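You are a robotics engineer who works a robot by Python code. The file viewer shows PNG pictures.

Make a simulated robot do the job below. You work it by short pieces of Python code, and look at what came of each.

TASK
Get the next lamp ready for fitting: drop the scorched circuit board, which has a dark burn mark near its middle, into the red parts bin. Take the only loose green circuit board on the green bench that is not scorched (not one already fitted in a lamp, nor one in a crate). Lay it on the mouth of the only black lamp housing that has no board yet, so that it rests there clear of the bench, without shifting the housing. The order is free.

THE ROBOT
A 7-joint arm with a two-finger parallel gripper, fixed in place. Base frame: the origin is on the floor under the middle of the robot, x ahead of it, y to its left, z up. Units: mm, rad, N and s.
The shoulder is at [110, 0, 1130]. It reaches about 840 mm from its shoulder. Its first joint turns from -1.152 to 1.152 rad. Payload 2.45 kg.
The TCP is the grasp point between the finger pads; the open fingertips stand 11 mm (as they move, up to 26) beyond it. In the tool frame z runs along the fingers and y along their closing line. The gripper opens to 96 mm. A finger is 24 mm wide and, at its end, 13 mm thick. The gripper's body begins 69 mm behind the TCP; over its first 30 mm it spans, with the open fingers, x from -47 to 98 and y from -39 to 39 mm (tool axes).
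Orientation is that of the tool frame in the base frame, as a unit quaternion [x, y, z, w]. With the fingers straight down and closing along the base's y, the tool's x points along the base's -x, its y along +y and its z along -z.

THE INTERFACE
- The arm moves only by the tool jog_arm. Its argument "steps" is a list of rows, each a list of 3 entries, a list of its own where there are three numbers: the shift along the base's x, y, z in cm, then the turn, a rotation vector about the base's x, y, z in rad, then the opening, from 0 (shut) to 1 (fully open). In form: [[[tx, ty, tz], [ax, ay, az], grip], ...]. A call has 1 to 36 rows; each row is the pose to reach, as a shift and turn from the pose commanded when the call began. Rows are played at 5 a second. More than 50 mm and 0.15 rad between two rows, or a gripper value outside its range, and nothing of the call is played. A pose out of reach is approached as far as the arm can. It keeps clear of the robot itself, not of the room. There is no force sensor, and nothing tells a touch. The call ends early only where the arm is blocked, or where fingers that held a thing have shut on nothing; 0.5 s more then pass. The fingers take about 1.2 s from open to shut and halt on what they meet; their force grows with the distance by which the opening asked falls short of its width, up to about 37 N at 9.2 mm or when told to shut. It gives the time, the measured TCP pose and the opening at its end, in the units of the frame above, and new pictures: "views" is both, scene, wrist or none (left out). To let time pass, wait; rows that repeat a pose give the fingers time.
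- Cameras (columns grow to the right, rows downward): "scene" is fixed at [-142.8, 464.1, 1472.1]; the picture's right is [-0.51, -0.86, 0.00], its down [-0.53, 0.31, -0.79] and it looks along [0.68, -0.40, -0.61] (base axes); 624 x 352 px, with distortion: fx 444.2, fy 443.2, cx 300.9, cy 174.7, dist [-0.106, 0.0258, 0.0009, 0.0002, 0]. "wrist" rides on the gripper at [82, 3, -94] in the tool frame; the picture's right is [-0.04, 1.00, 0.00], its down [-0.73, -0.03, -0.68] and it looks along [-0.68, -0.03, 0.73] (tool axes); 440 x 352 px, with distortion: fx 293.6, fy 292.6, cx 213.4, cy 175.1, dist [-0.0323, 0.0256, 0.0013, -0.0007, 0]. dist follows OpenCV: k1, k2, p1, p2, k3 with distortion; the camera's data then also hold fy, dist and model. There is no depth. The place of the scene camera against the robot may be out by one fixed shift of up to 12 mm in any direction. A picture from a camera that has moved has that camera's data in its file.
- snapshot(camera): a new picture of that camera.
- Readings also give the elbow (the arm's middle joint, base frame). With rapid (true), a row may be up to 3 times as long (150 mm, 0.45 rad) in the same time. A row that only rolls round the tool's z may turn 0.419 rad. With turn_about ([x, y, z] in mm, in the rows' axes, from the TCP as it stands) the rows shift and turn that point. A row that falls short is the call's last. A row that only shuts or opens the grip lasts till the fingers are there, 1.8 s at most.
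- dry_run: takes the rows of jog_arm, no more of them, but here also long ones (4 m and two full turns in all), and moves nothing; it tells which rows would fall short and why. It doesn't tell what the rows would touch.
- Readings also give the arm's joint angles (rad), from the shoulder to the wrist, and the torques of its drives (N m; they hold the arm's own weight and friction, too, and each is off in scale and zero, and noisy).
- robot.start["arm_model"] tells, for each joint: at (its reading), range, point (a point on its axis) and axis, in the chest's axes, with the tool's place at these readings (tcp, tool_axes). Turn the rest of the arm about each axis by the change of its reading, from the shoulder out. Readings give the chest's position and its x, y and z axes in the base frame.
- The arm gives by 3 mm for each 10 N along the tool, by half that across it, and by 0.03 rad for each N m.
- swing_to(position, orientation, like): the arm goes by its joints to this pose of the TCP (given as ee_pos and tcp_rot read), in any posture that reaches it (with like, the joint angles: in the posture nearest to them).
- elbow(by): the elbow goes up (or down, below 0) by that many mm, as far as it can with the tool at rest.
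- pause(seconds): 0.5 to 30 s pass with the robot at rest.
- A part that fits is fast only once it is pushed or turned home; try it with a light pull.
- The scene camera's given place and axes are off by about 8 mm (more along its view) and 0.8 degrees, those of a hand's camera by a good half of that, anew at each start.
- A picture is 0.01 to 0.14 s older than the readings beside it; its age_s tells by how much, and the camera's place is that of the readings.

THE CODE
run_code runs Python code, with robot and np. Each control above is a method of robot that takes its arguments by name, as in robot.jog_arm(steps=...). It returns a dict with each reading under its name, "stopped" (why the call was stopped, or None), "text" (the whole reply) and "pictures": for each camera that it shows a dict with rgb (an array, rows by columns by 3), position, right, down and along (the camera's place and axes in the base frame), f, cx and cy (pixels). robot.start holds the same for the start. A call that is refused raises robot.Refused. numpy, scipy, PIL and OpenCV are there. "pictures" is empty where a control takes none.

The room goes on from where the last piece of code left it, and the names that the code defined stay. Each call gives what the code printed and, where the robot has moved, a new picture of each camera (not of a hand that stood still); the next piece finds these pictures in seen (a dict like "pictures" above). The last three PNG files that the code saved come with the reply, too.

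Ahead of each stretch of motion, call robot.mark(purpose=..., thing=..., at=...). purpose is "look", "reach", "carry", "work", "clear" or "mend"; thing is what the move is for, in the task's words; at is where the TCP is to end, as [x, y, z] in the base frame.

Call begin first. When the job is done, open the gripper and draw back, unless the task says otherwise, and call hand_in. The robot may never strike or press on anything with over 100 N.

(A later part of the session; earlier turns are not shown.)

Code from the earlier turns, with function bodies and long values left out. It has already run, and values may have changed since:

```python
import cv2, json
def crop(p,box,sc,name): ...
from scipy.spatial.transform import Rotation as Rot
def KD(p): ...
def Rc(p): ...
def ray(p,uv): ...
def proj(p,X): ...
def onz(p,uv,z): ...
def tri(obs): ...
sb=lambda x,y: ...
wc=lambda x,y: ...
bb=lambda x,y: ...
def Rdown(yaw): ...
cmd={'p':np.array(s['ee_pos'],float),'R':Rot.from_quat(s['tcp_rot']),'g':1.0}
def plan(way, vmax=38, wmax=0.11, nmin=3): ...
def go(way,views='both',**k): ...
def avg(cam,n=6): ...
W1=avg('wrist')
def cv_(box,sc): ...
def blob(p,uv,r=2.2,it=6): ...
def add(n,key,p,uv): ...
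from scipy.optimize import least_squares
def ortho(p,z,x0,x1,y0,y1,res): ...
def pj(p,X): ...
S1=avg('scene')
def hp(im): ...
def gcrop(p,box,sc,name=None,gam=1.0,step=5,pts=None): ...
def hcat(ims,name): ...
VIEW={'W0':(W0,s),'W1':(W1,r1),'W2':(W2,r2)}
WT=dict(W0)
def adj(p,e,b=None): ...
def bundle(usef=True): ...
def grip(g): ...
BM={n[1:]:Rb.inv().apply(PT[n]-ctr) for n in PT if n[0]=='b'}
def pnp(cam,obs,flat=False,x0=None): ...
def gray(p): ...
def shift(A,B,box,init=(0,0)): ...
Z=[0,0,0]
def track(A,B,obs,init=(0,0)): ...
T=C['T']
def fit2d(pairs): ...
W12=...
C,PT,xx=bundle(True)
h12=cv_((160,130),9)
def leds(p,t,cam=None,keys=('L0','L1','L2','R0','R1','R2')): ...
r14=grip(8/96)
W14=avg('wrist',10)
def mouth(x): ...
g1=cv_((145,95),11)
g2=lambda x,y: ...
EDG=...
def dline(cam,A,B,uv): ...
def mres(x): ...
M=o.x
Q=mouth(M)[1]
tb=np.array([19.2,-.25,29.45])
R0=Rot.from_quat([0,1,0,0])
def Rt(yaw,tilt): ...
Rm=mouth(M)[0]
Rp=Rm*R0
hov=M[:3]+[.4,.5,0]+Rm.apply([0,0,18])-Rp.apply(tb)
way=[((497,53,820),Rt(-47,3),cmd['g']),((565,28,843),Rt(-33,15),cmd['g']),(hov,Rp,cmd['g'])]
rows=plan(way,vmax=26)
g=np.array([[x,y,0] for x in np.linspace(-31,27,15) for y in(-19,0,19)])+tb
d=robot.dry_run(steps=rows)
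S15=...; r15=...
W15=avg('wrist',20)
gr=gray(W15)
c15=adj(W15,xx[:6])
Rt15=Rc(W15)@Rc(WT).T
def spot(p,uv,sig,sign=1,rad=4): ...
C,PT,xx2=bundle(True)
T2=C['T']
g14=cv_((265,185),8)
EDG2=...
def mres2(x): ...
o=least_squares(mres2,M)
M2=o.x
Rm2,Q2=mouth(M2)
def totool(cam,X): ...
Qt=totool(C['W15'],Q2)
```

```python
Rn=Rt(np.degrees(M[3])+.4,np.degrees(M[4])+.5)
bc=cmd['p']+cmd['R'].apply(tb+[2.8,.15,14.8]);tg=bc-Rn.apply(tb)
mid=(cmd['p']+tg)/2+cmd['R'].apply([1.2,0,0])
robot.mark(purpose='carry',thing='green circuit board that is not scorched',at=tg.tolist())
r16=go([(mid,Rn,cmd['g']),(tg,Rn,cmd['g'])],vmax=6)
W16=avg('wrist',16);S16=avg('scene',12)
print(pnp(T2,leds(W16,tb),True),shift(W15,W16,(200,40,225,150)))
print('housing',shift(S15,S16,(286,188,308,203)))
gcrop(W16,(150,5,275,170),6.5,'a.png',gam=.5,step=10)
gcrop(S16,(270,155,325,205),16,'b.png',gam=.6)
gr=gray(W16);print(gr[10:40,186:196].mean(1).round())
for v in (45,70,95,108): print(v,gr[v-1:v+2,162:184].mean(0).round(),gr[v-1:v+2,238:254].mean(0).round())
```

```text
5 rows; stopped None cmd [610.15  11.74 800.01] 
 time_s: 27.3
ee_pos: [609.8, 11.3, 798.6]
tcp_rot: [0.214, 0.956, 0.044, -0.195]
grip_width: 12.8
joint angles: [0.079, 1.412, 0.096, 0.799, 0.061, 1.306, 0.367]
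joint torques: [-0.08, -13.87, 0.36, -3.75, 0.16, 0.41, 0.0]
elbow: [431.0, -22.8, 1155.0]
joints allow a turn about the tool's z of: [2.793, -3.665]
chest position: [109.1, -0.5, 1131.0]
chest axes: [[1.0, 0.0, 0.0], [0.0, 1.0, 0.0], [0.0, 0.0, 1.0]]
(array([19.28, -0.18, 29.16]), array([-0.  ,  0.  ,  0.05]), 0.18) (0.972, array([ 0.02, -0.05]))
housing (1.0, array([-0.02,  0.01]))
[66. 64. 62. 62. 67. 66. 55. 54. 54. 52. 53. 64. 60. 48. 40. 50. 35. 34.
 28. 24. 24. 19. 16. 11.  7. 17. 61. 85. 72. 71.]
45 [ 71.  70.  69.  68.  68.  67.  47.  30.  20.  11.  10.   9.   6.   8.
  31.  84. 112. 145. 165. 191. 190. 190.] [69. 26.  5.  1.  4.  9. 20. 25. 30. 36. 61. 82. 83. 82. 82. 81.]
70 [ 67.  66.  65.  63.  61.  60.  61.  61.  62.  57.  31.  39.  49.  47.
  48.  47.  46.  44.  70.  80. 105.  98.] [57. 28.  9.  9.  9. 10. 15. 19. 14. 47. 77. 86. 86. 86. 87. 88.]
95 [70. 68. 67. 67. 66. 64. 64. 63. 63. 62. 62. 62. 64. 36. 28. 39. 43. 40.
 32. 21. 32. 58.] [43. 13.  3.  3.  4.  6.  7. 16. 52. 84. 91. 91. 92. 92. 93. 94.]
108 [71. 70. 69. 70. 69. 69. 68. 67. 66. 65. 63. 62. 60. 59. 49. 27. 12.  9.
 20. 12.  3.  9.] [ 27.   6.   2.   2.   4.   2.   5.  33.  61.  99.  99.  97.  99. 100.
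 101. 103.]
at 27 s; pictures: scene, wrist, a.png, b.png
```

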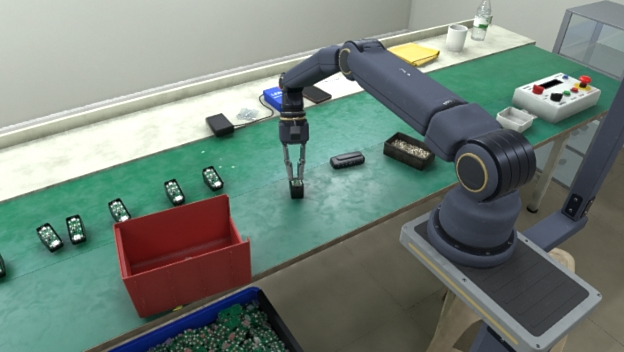

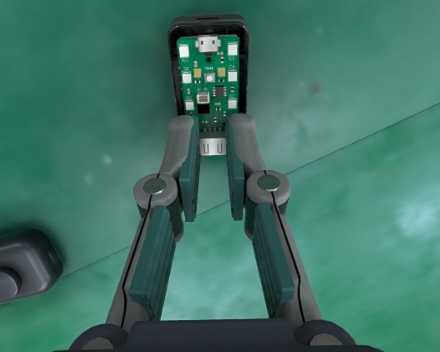

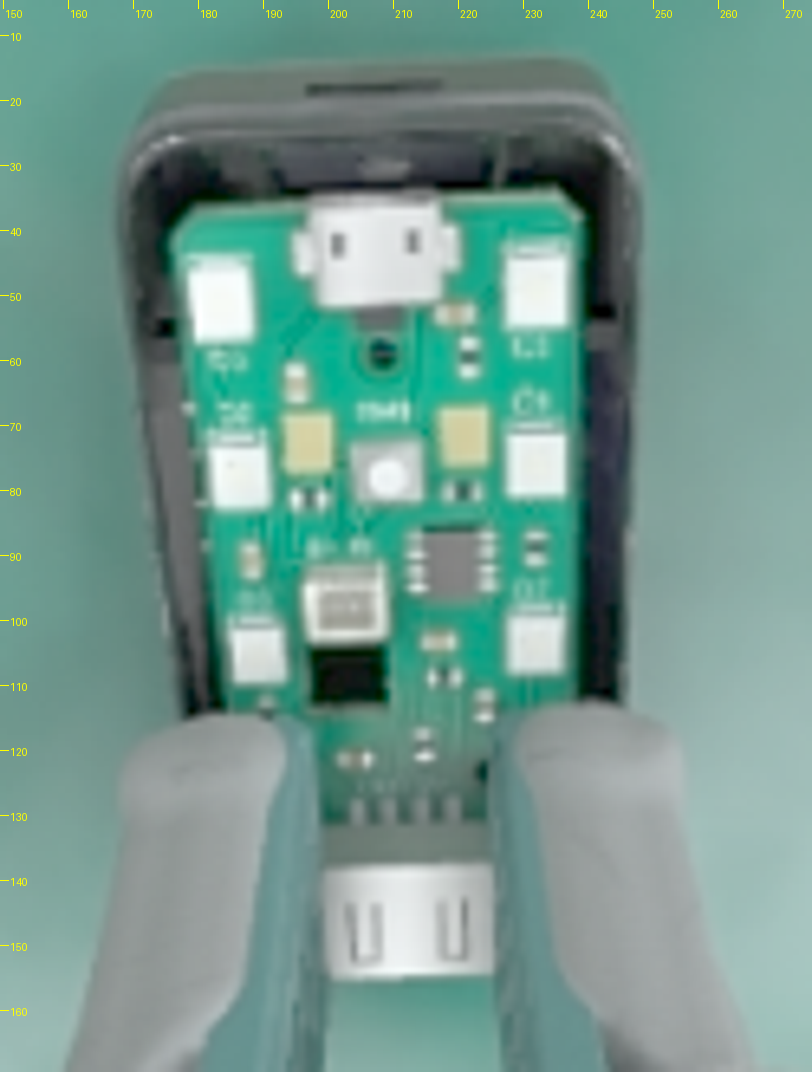

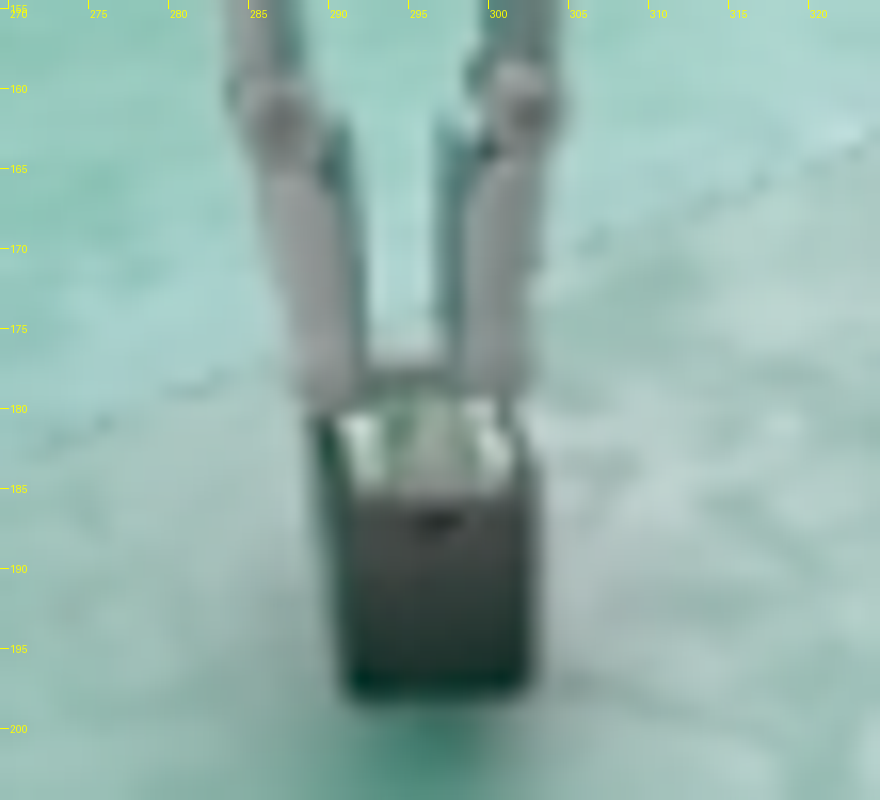

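```python
VIEW['W16']=(W16,r16)
for n,k,uv,sig,sg in [('s5','W16',(107,160),2.7,1),('s6','W16',(89,179),2.7,1),('s8','W16',(316,89),3.2,-1),('s9','W16',(320,30),2.7,1)]:
    u=spot(VIEW[k][0],uv,sig,sg);add(n,k,VIEW[k][0],u);print(n,k,np.array(u))
C,PT,xx2=bundle(True);T2=C['T']
E16=[('W16',0,(168.2,45)),('W16',0,(171.6,70)),('W16',0,(174.8,95)),('W16',0,(176.7,108)),('W16',2,(248,45)),('W16',2,(247.1,70)),('W16',2,(246.2,95)),('W16',2,(245.7,108)),('W16',3,(190.5,21.3))]
EDG2+=E16
o=least_squares(mres2,M2);M3=o.x;print(M3,np.degrees(M3[3:5]),'\n',o.fun)
Rm3,Q3=mouth(M3)
for k in('W15','W16'): Qt=totool(C[k],Q3);print(Qt,Qt.mean(0))
print('board',pnp(T2,leds(W16,tb),True))
for z in (29,31,33): print(z,[round(onz(T2,E16[i+4][2],z)[1]-onz(T2,E16[i][2],z)[1],2) for i in range(4)],[round(onz(T2,b,z+14.8)[1]-onz(T2,a,z+14.8)[1],2) for a,b in [((169.6,25),(244.1,25)),((172.2,45),(244.2,45)),((175.6,70),(243.9,70)),((179.1,95),(243.2,95))]], onz(T2,(206,25),z))
print('pcb',[onz(T2,uv,27.8) for uv in[(176.3,45),(238,45),(183,108),(236.5,108)]])
```

```text
s5 W16 [106.94 159.63]
s6 W16 [ 88.1  178.92]
s8 W16 [314.46  88.88]
s9 W16 [318.91  29.62]
rms 0.5323298520388434 wrist [-0.88 -1.78  2.82] [9.36 4.07 1.9 ] scene [ 3.07  4.17 -9.73] [-2.65 16.67  7.87] 
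h,dz,hw,tips [747.64   2.1   11.97  10.75  24.58  25.92] sd [0.72 0.44 0.12 0.56 0.67 0.68]
finger res [-0.48  0.1  -0.7   0.11  0.18 -0.24 -0.06 -0.13  0.1   0.19 -0.27 -0.02
 -0.2  -0.22  0.34  0.05 -0.08 -0.2  -0.19 -0.13  0.02  0.11 -0.26  0.26]
[582.37  23.56 779.34  -0.44   0.41  62.02  31.83] [-25.41  23.61] 
 [-0.28 -0.76 -0.09  0.09 -0.74 -0.33  0.1  -0.26 -0.42 -0.36 -0.11  0.47
  0.38 -0.01  0.05  0.17  0.16  0.06 -0.08 -0.47  0.12  0.42  0.33  0.34
 -0.1   0.3  -0.24  0.35  0.99  0.67  0.01 -0.   -0.42 -0.5  -1.11 -1.04
 -0.03 -0.04  0.15  0.01 -0.25 -0.11  0.02  0.06  0.88]
[[ 52.66 -16.17  43.51]
 [ -9.34 -15.72  44.6 ]
 [ -9.11  16.1   44.67]
 [ 52.89  15.66  43.58]] [21.77 -0.03 44.09]
[[ 50.29 -15.7   29.57]
 [-11.72 -15.79  30.19]
 [-11.77  16.04  30.23]
 [ 50.24  16.13  29.61]] [19.26  0.17 29.9 ]
board (array([19.3 , -0.16, 29.18]), array([-0.  ,  0.  ,  0.09]), 0.18)
29 [np.float64(31.53), np.float64(31.54), np.float64(31.65), np.float64(31.59)] [np.float64(31.69), np.float64(31.95), np.float64(32.05), np.float64(31.91)] [49.19 -0.27 29.  ]
31 [np.float64(32.06), np.float64(32.07), np.float64(32.18), np.float64(32.11)] [np.float64(32.16), np.float64(32.43), np.float64(32.52), np.float64(32.39)] [48.66 -0.33 31.  ]
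33 [np.float64(32.58), np.float64(32.59), np.float64(32.7), np.float64(32.64)] [np.float64(32.63), np.float64(32.9), np.float64(33.0), np.float64(32.86)] [48.13 -0.39 33.  ]
pcb [array([ 42.67, -12.25,  27.8 ]), array([41.73, 11.89, 27.8 ]), array([ 14.87, -12.57,  27.8 ]), array([13.91, 11.68, 27.8 ])]
at 27 s; pictures: none, as the robot has not moved
```

```python
dv=cmd['R'].apply([.3,.35,1.5]);tg=cmd['p']+dv
robot.mark(purpose='carry',thing='green circuit board that is not scorched',at=tg.tolist())
r17=robot.jog_arm(steps=[[(dv/10).tolist(),Z,cmd['g']]],views='none');cmd['p']=tg;print(r17['text'])
W17=avg('wrist',10)
sb_=shift(W16,W17,(200,40,225,150));print('board',sb_,'rim',shift(W16,W17,(160,8,255,32)))
if np.abs(sb_[1]).max()<2:
    robot.mark(purpose='clear',thing='green circuit board that is not scorched',at=tg.tolist())
    r18=grip(24/96)
    W18=avg('wrist',10);S18=avg('scene',10)
    print('housing',shift(S15,S18,(286,188,308,203)))
    hcat([gcrop(W17,(150,5,275,180),6,gam=.5,step=10),gcrop(W18,(150,5,275,180),6,gam=.5,step=10)],'a.png')
    gcrop(S18,(270,155,325,205),16,'b.png',gam=.6)
```

```text
time_s: 27.8
ee_pos: [610.1, 11.9, 798.1]
tcp_rot: [0.214, 0.956, 0.044, -0.195]
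grip_width: 12.8
joint angles: [0.079, 1.415, 0.096, 0.798, 0.061, 1.306, 0.367]
joint torques: [-0.05, -13.69, 0.37, -4.12, 0.16, 0.47, -0.03]
elbow: [430.7, -23.4, 1152.6]
joints allow a turn about the tool's z of: [2.793, -3.665]
chest position: [109.1, -0.5, 1131.0]
chest axes: [[1.0, 0.0, 0.0], [0.0, 1.0, 0.0], [0.0, 0.0, 1.0]]
board (1.0, array([0.  , 0.01])) rim (0.98, array([ 0.1 , -0.34]))
None time_s: 28.6
ee_pos: [608.4, 11.9, 799.0]
tcp_rot: [0.214, 0.956, 0.044, -0.195]
grip_width: 24.3
joint angles: [0.079, 1.41, 0.096, 0.806, 0.061, 1.3, 0.368]
joint torques: [-0.07, -13.67, 0.41, -4.09, 0.14, 0.49, -0.02]
elbow: [432.1, -25.3, 1149.6]
joints allow a turn about the tool's z of: [2.793, -3.665]
chest position: [109.1, -0.5, 1131.0]
chest axes: [[1.0, 0.0, 0.0], [0.0, 1.0, 0.0], [0.0, 0.0, 1.0]]
housing (0.997, array([-0.07,  0.04]))
at 29 s; pictures: scene, wrist, a.png, b.png
```

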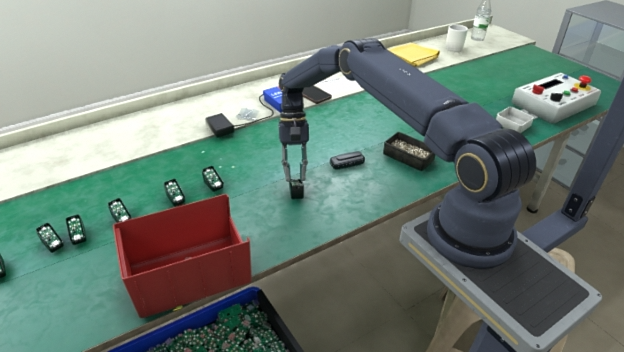

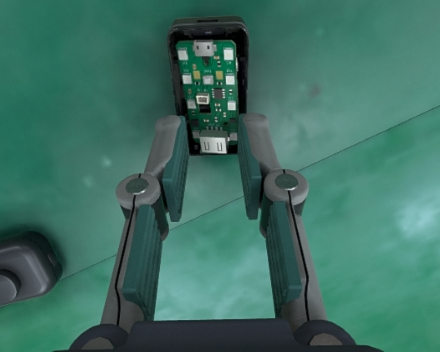

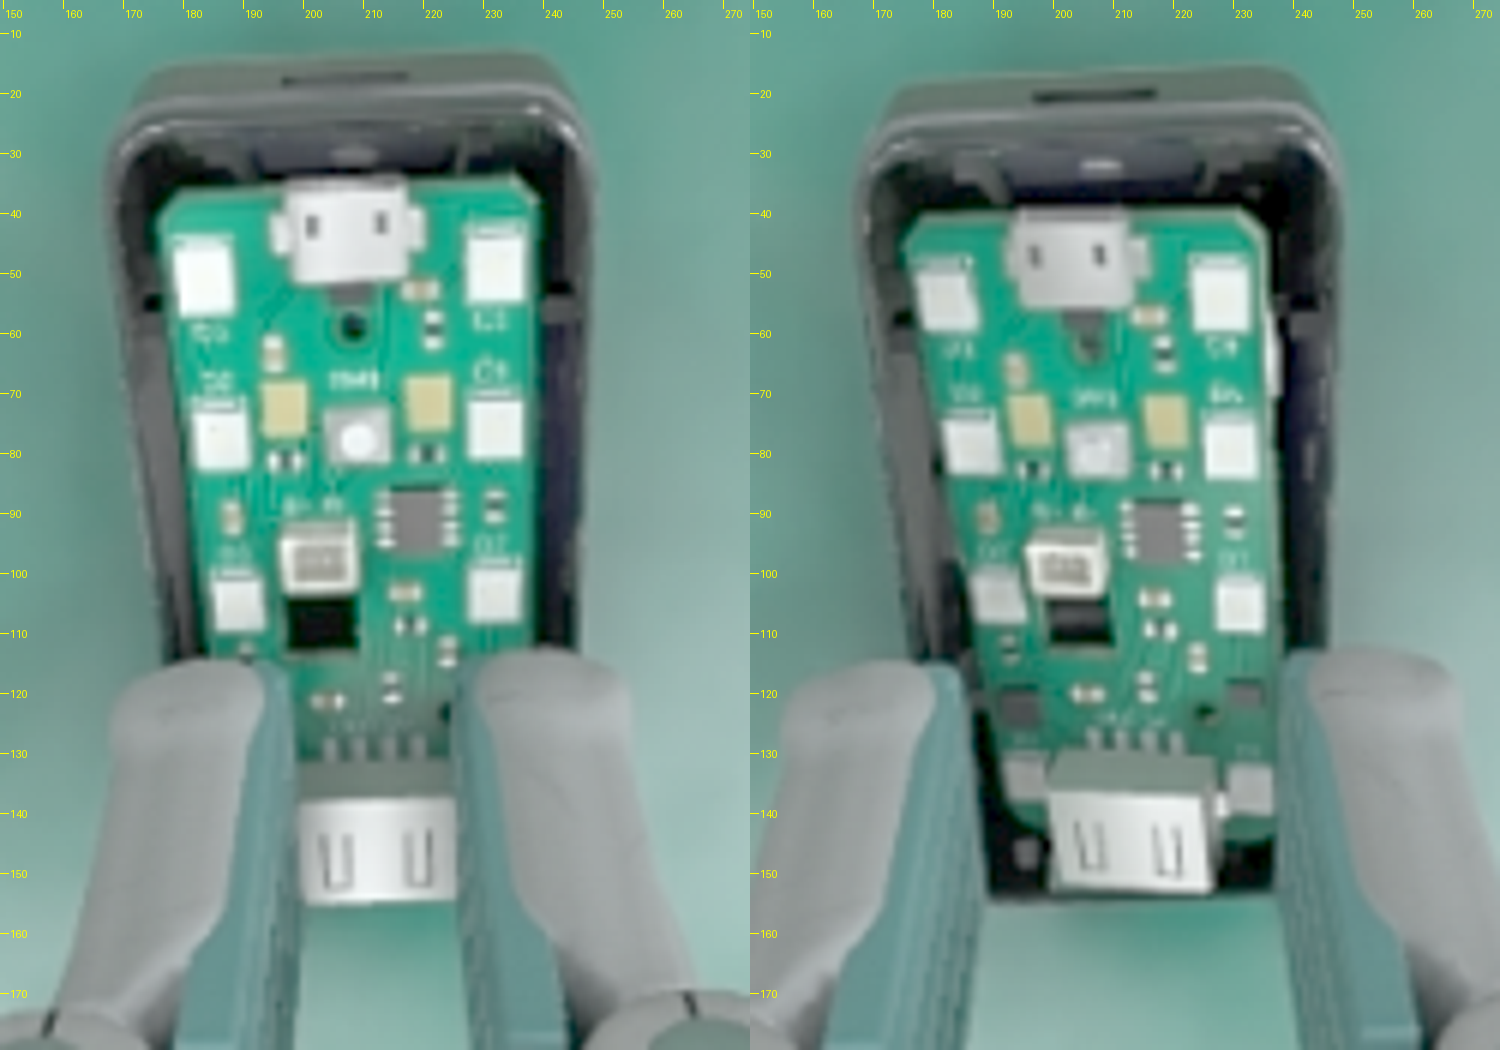

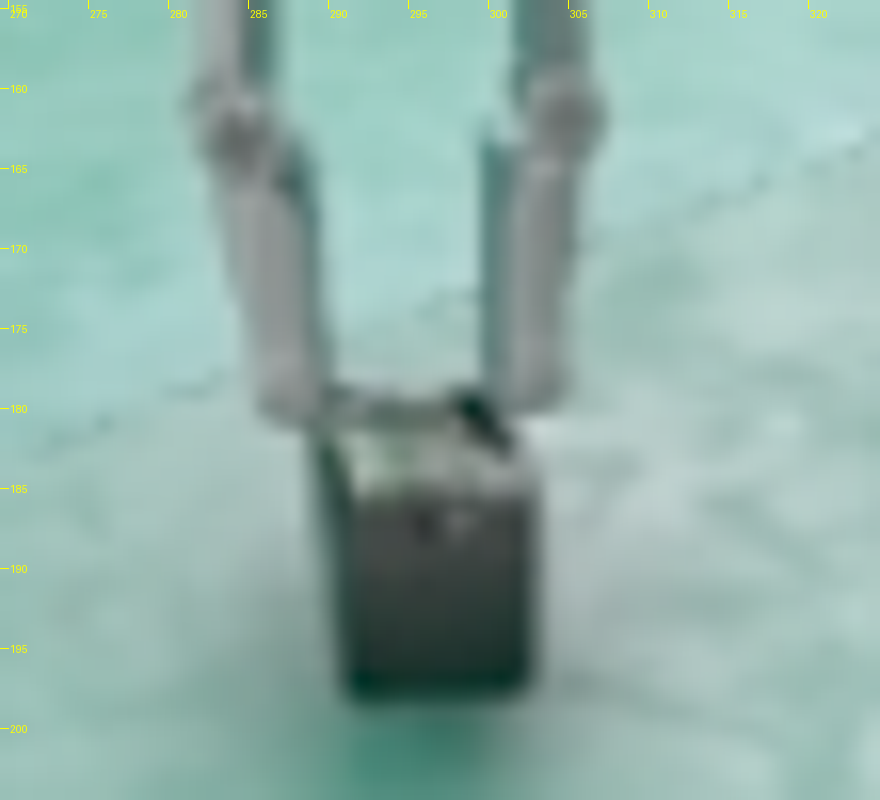

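```python
w18=lambda x,y:(150+(x-750)/6-.5,5+y/6-.5)
o18={k:blob(W18,w18(*q),6) for k,q in dict(L0=(947,298),L1=(972,447),L2=(998,597),R0=(1220,296),R1=(1231,448),R2=(1240,605)).items()}
o18['R3']=w18(1251,790);o18['L3']=w18(1026,778)
t,a,e=pnp(T2,o18);print(t,a,e)
Rb18=Rot.from_rotvec(a,degrees=True)*R0
print(Rb18.apply([[-26.5,-12,0],[26.5,-12,0],[26.5,12,0],[-26.5,12,0]])+t)
n=(cmd['R']*Rb18).apply([0,0,1]);print('normal',n,np.degrees(np.arccos(n[2])))
# how deep a fitted board sits, for comparison
g3=cv_((15,255),9)
of={k:g3(*q) for k,q in dict(R0=(195,597),R1=(270,513),R2=(358,412),R3=(486,272),L0=(405,658),L1=(475,577),L2=(562,482)).items()}
P=np.array([BM[k] for k in of]);U=np.array(list(of.values()))
f=lambda x:(pj(C['W3'],(Rot.from_euler('z',x[3])*Rot.from_euler('y',x[4])).apply(P)+x[:3])-U).ravel()
o=least_squares(f,[720,200,773,3.1,.4]);print('fitted',o.x,np.degrees(o.x[3:]),np.abs(o.fun).max())
print('mine',(t-T2['position'])@Rc(T2)@Rc(C['W16']).T+C['W16']['position'])
```

```text
[17.06  0.14 32.91] [-11.74   4.11  -2.74] 0.14
[[ 42.98 -13.05  33.61]
 [ -9.82 -10.15  37.12]
 [ -8.86  13.32  32.21]
 [ 43.94  10.42  28.69]]
normal [ 0.32 -0.38  0.87] 29.70377837250796
fitted [710.91 191.12 772.13   3.24   0.4 ] [185.46  22.81] 0.19685892203550992
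mine [583.13  23.18 775.72]
at 29 s; pictures: none, as the robot has not moved
```

```python
tg=cmd['p']+[-15,7,115]
robot.mark(purpose='clear',thing='green circuit board that is not scorched',at=tg.tolist())
r19=go([(cmd['p']+[0,0,20],cmd['R'],cmd['g']),(tg,cmd['R'],1.0)],vmax=24)
W19=avg('wrist',10);S19=avg('scene',10)
print('housing',shift(S1,S19,(286,190,308,203)),'bin',shift(S1,S19,(108,215,135,290)),'lamps',shift(S1,S19,(160,162,228,200)))
gcrop(W19,(160,25,260,130),9,'a.png',gam=.6,step=10)
hcat([gcrop(S1,(270,160,325,210),12,gam=.6),gcrop(S19,(270,160,325,210),12,gam=.6)],'b.png')
```

```text
7 rows; stopped None cmd [594.52  19.43 913.75] 
 time_s: 30.7
ee_pos: [594.6, 18.6, 913.6]
tcp_rot: [0.216, 0.956, 0.044, -0.195]
grip_width: 96.1
joint angles: [0.08, 1.091, 0.101, 1.068, 0.075, 1.353, 0.396]
joint torques: [-0.33, -12.7, 0.55, -4.41, 0.19, 0.53, 0.03]
elbow: [408.6, -19.2, 1254.0]
joints allow a turn about the tool's z of: [2.967, -3.84]
chest position: [109.1, -0.5, 1131.0]
chest axes: [[1.0, 0.0, 0.0], [0.0, 1.0, 0.0], [0.0, 0.0, 1.0]]
housing (1.0, array([ 0.  , -0.01])) bin (1.0, array([-0.  ,  0.01])) lamps (1.0, array([ 0.01, -0.  ]))
at 31 s; pictures: scene, wrist, a.png, b.png
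```

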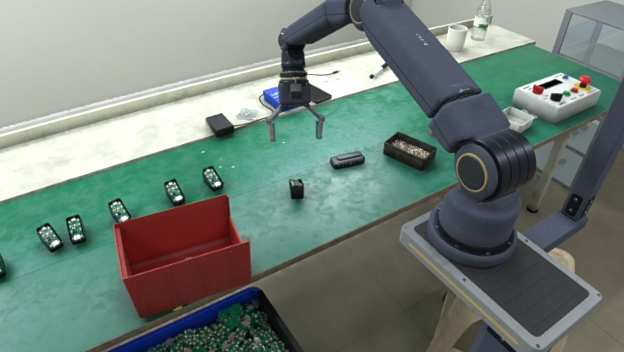

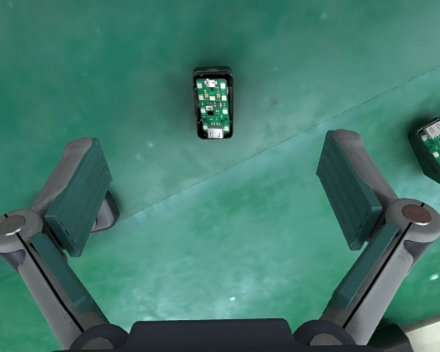

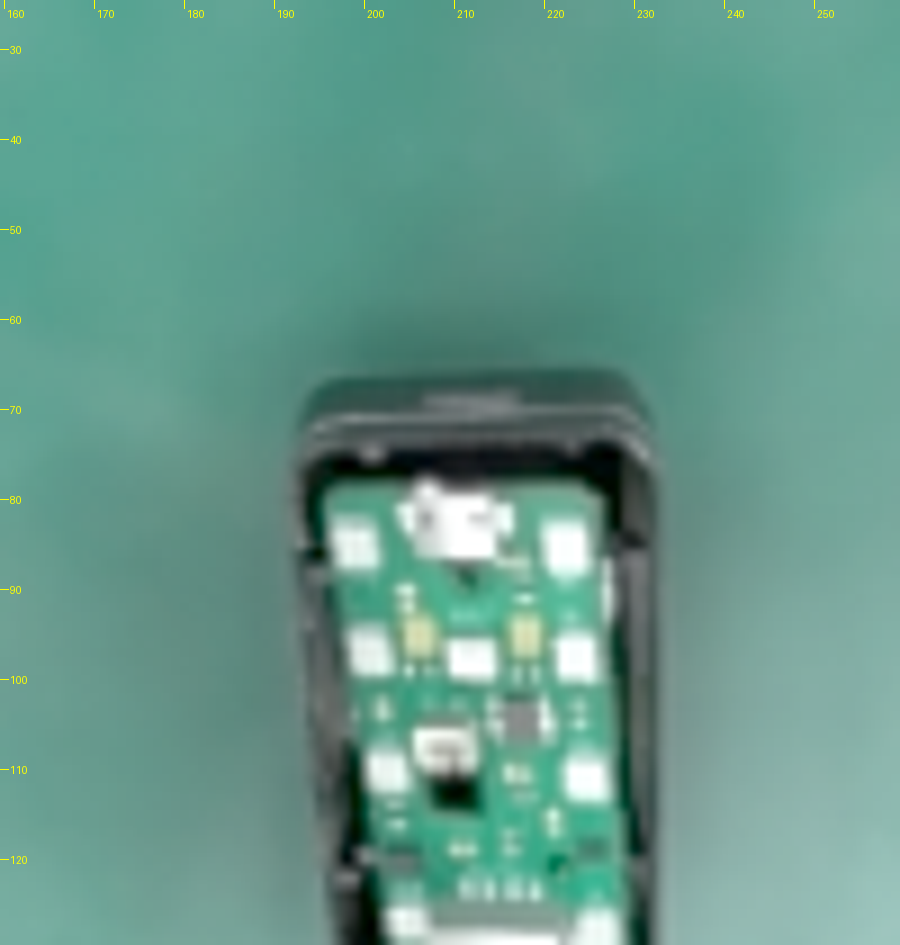

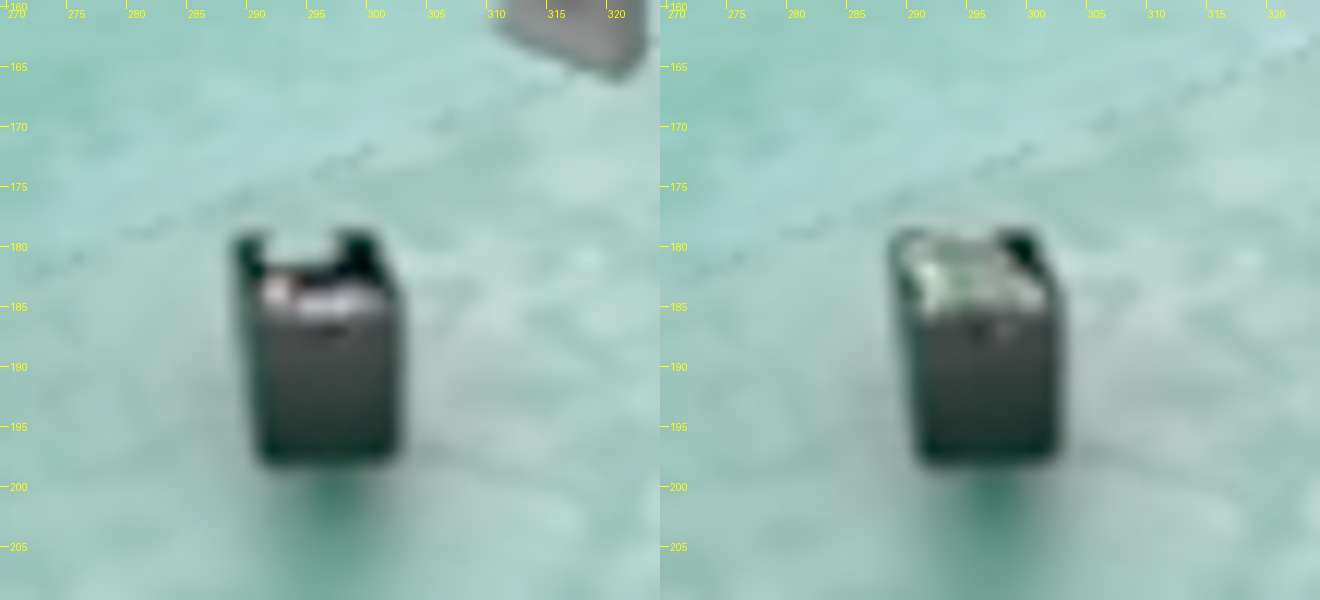

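Request:
hand_in()

```text
Handed in.
```

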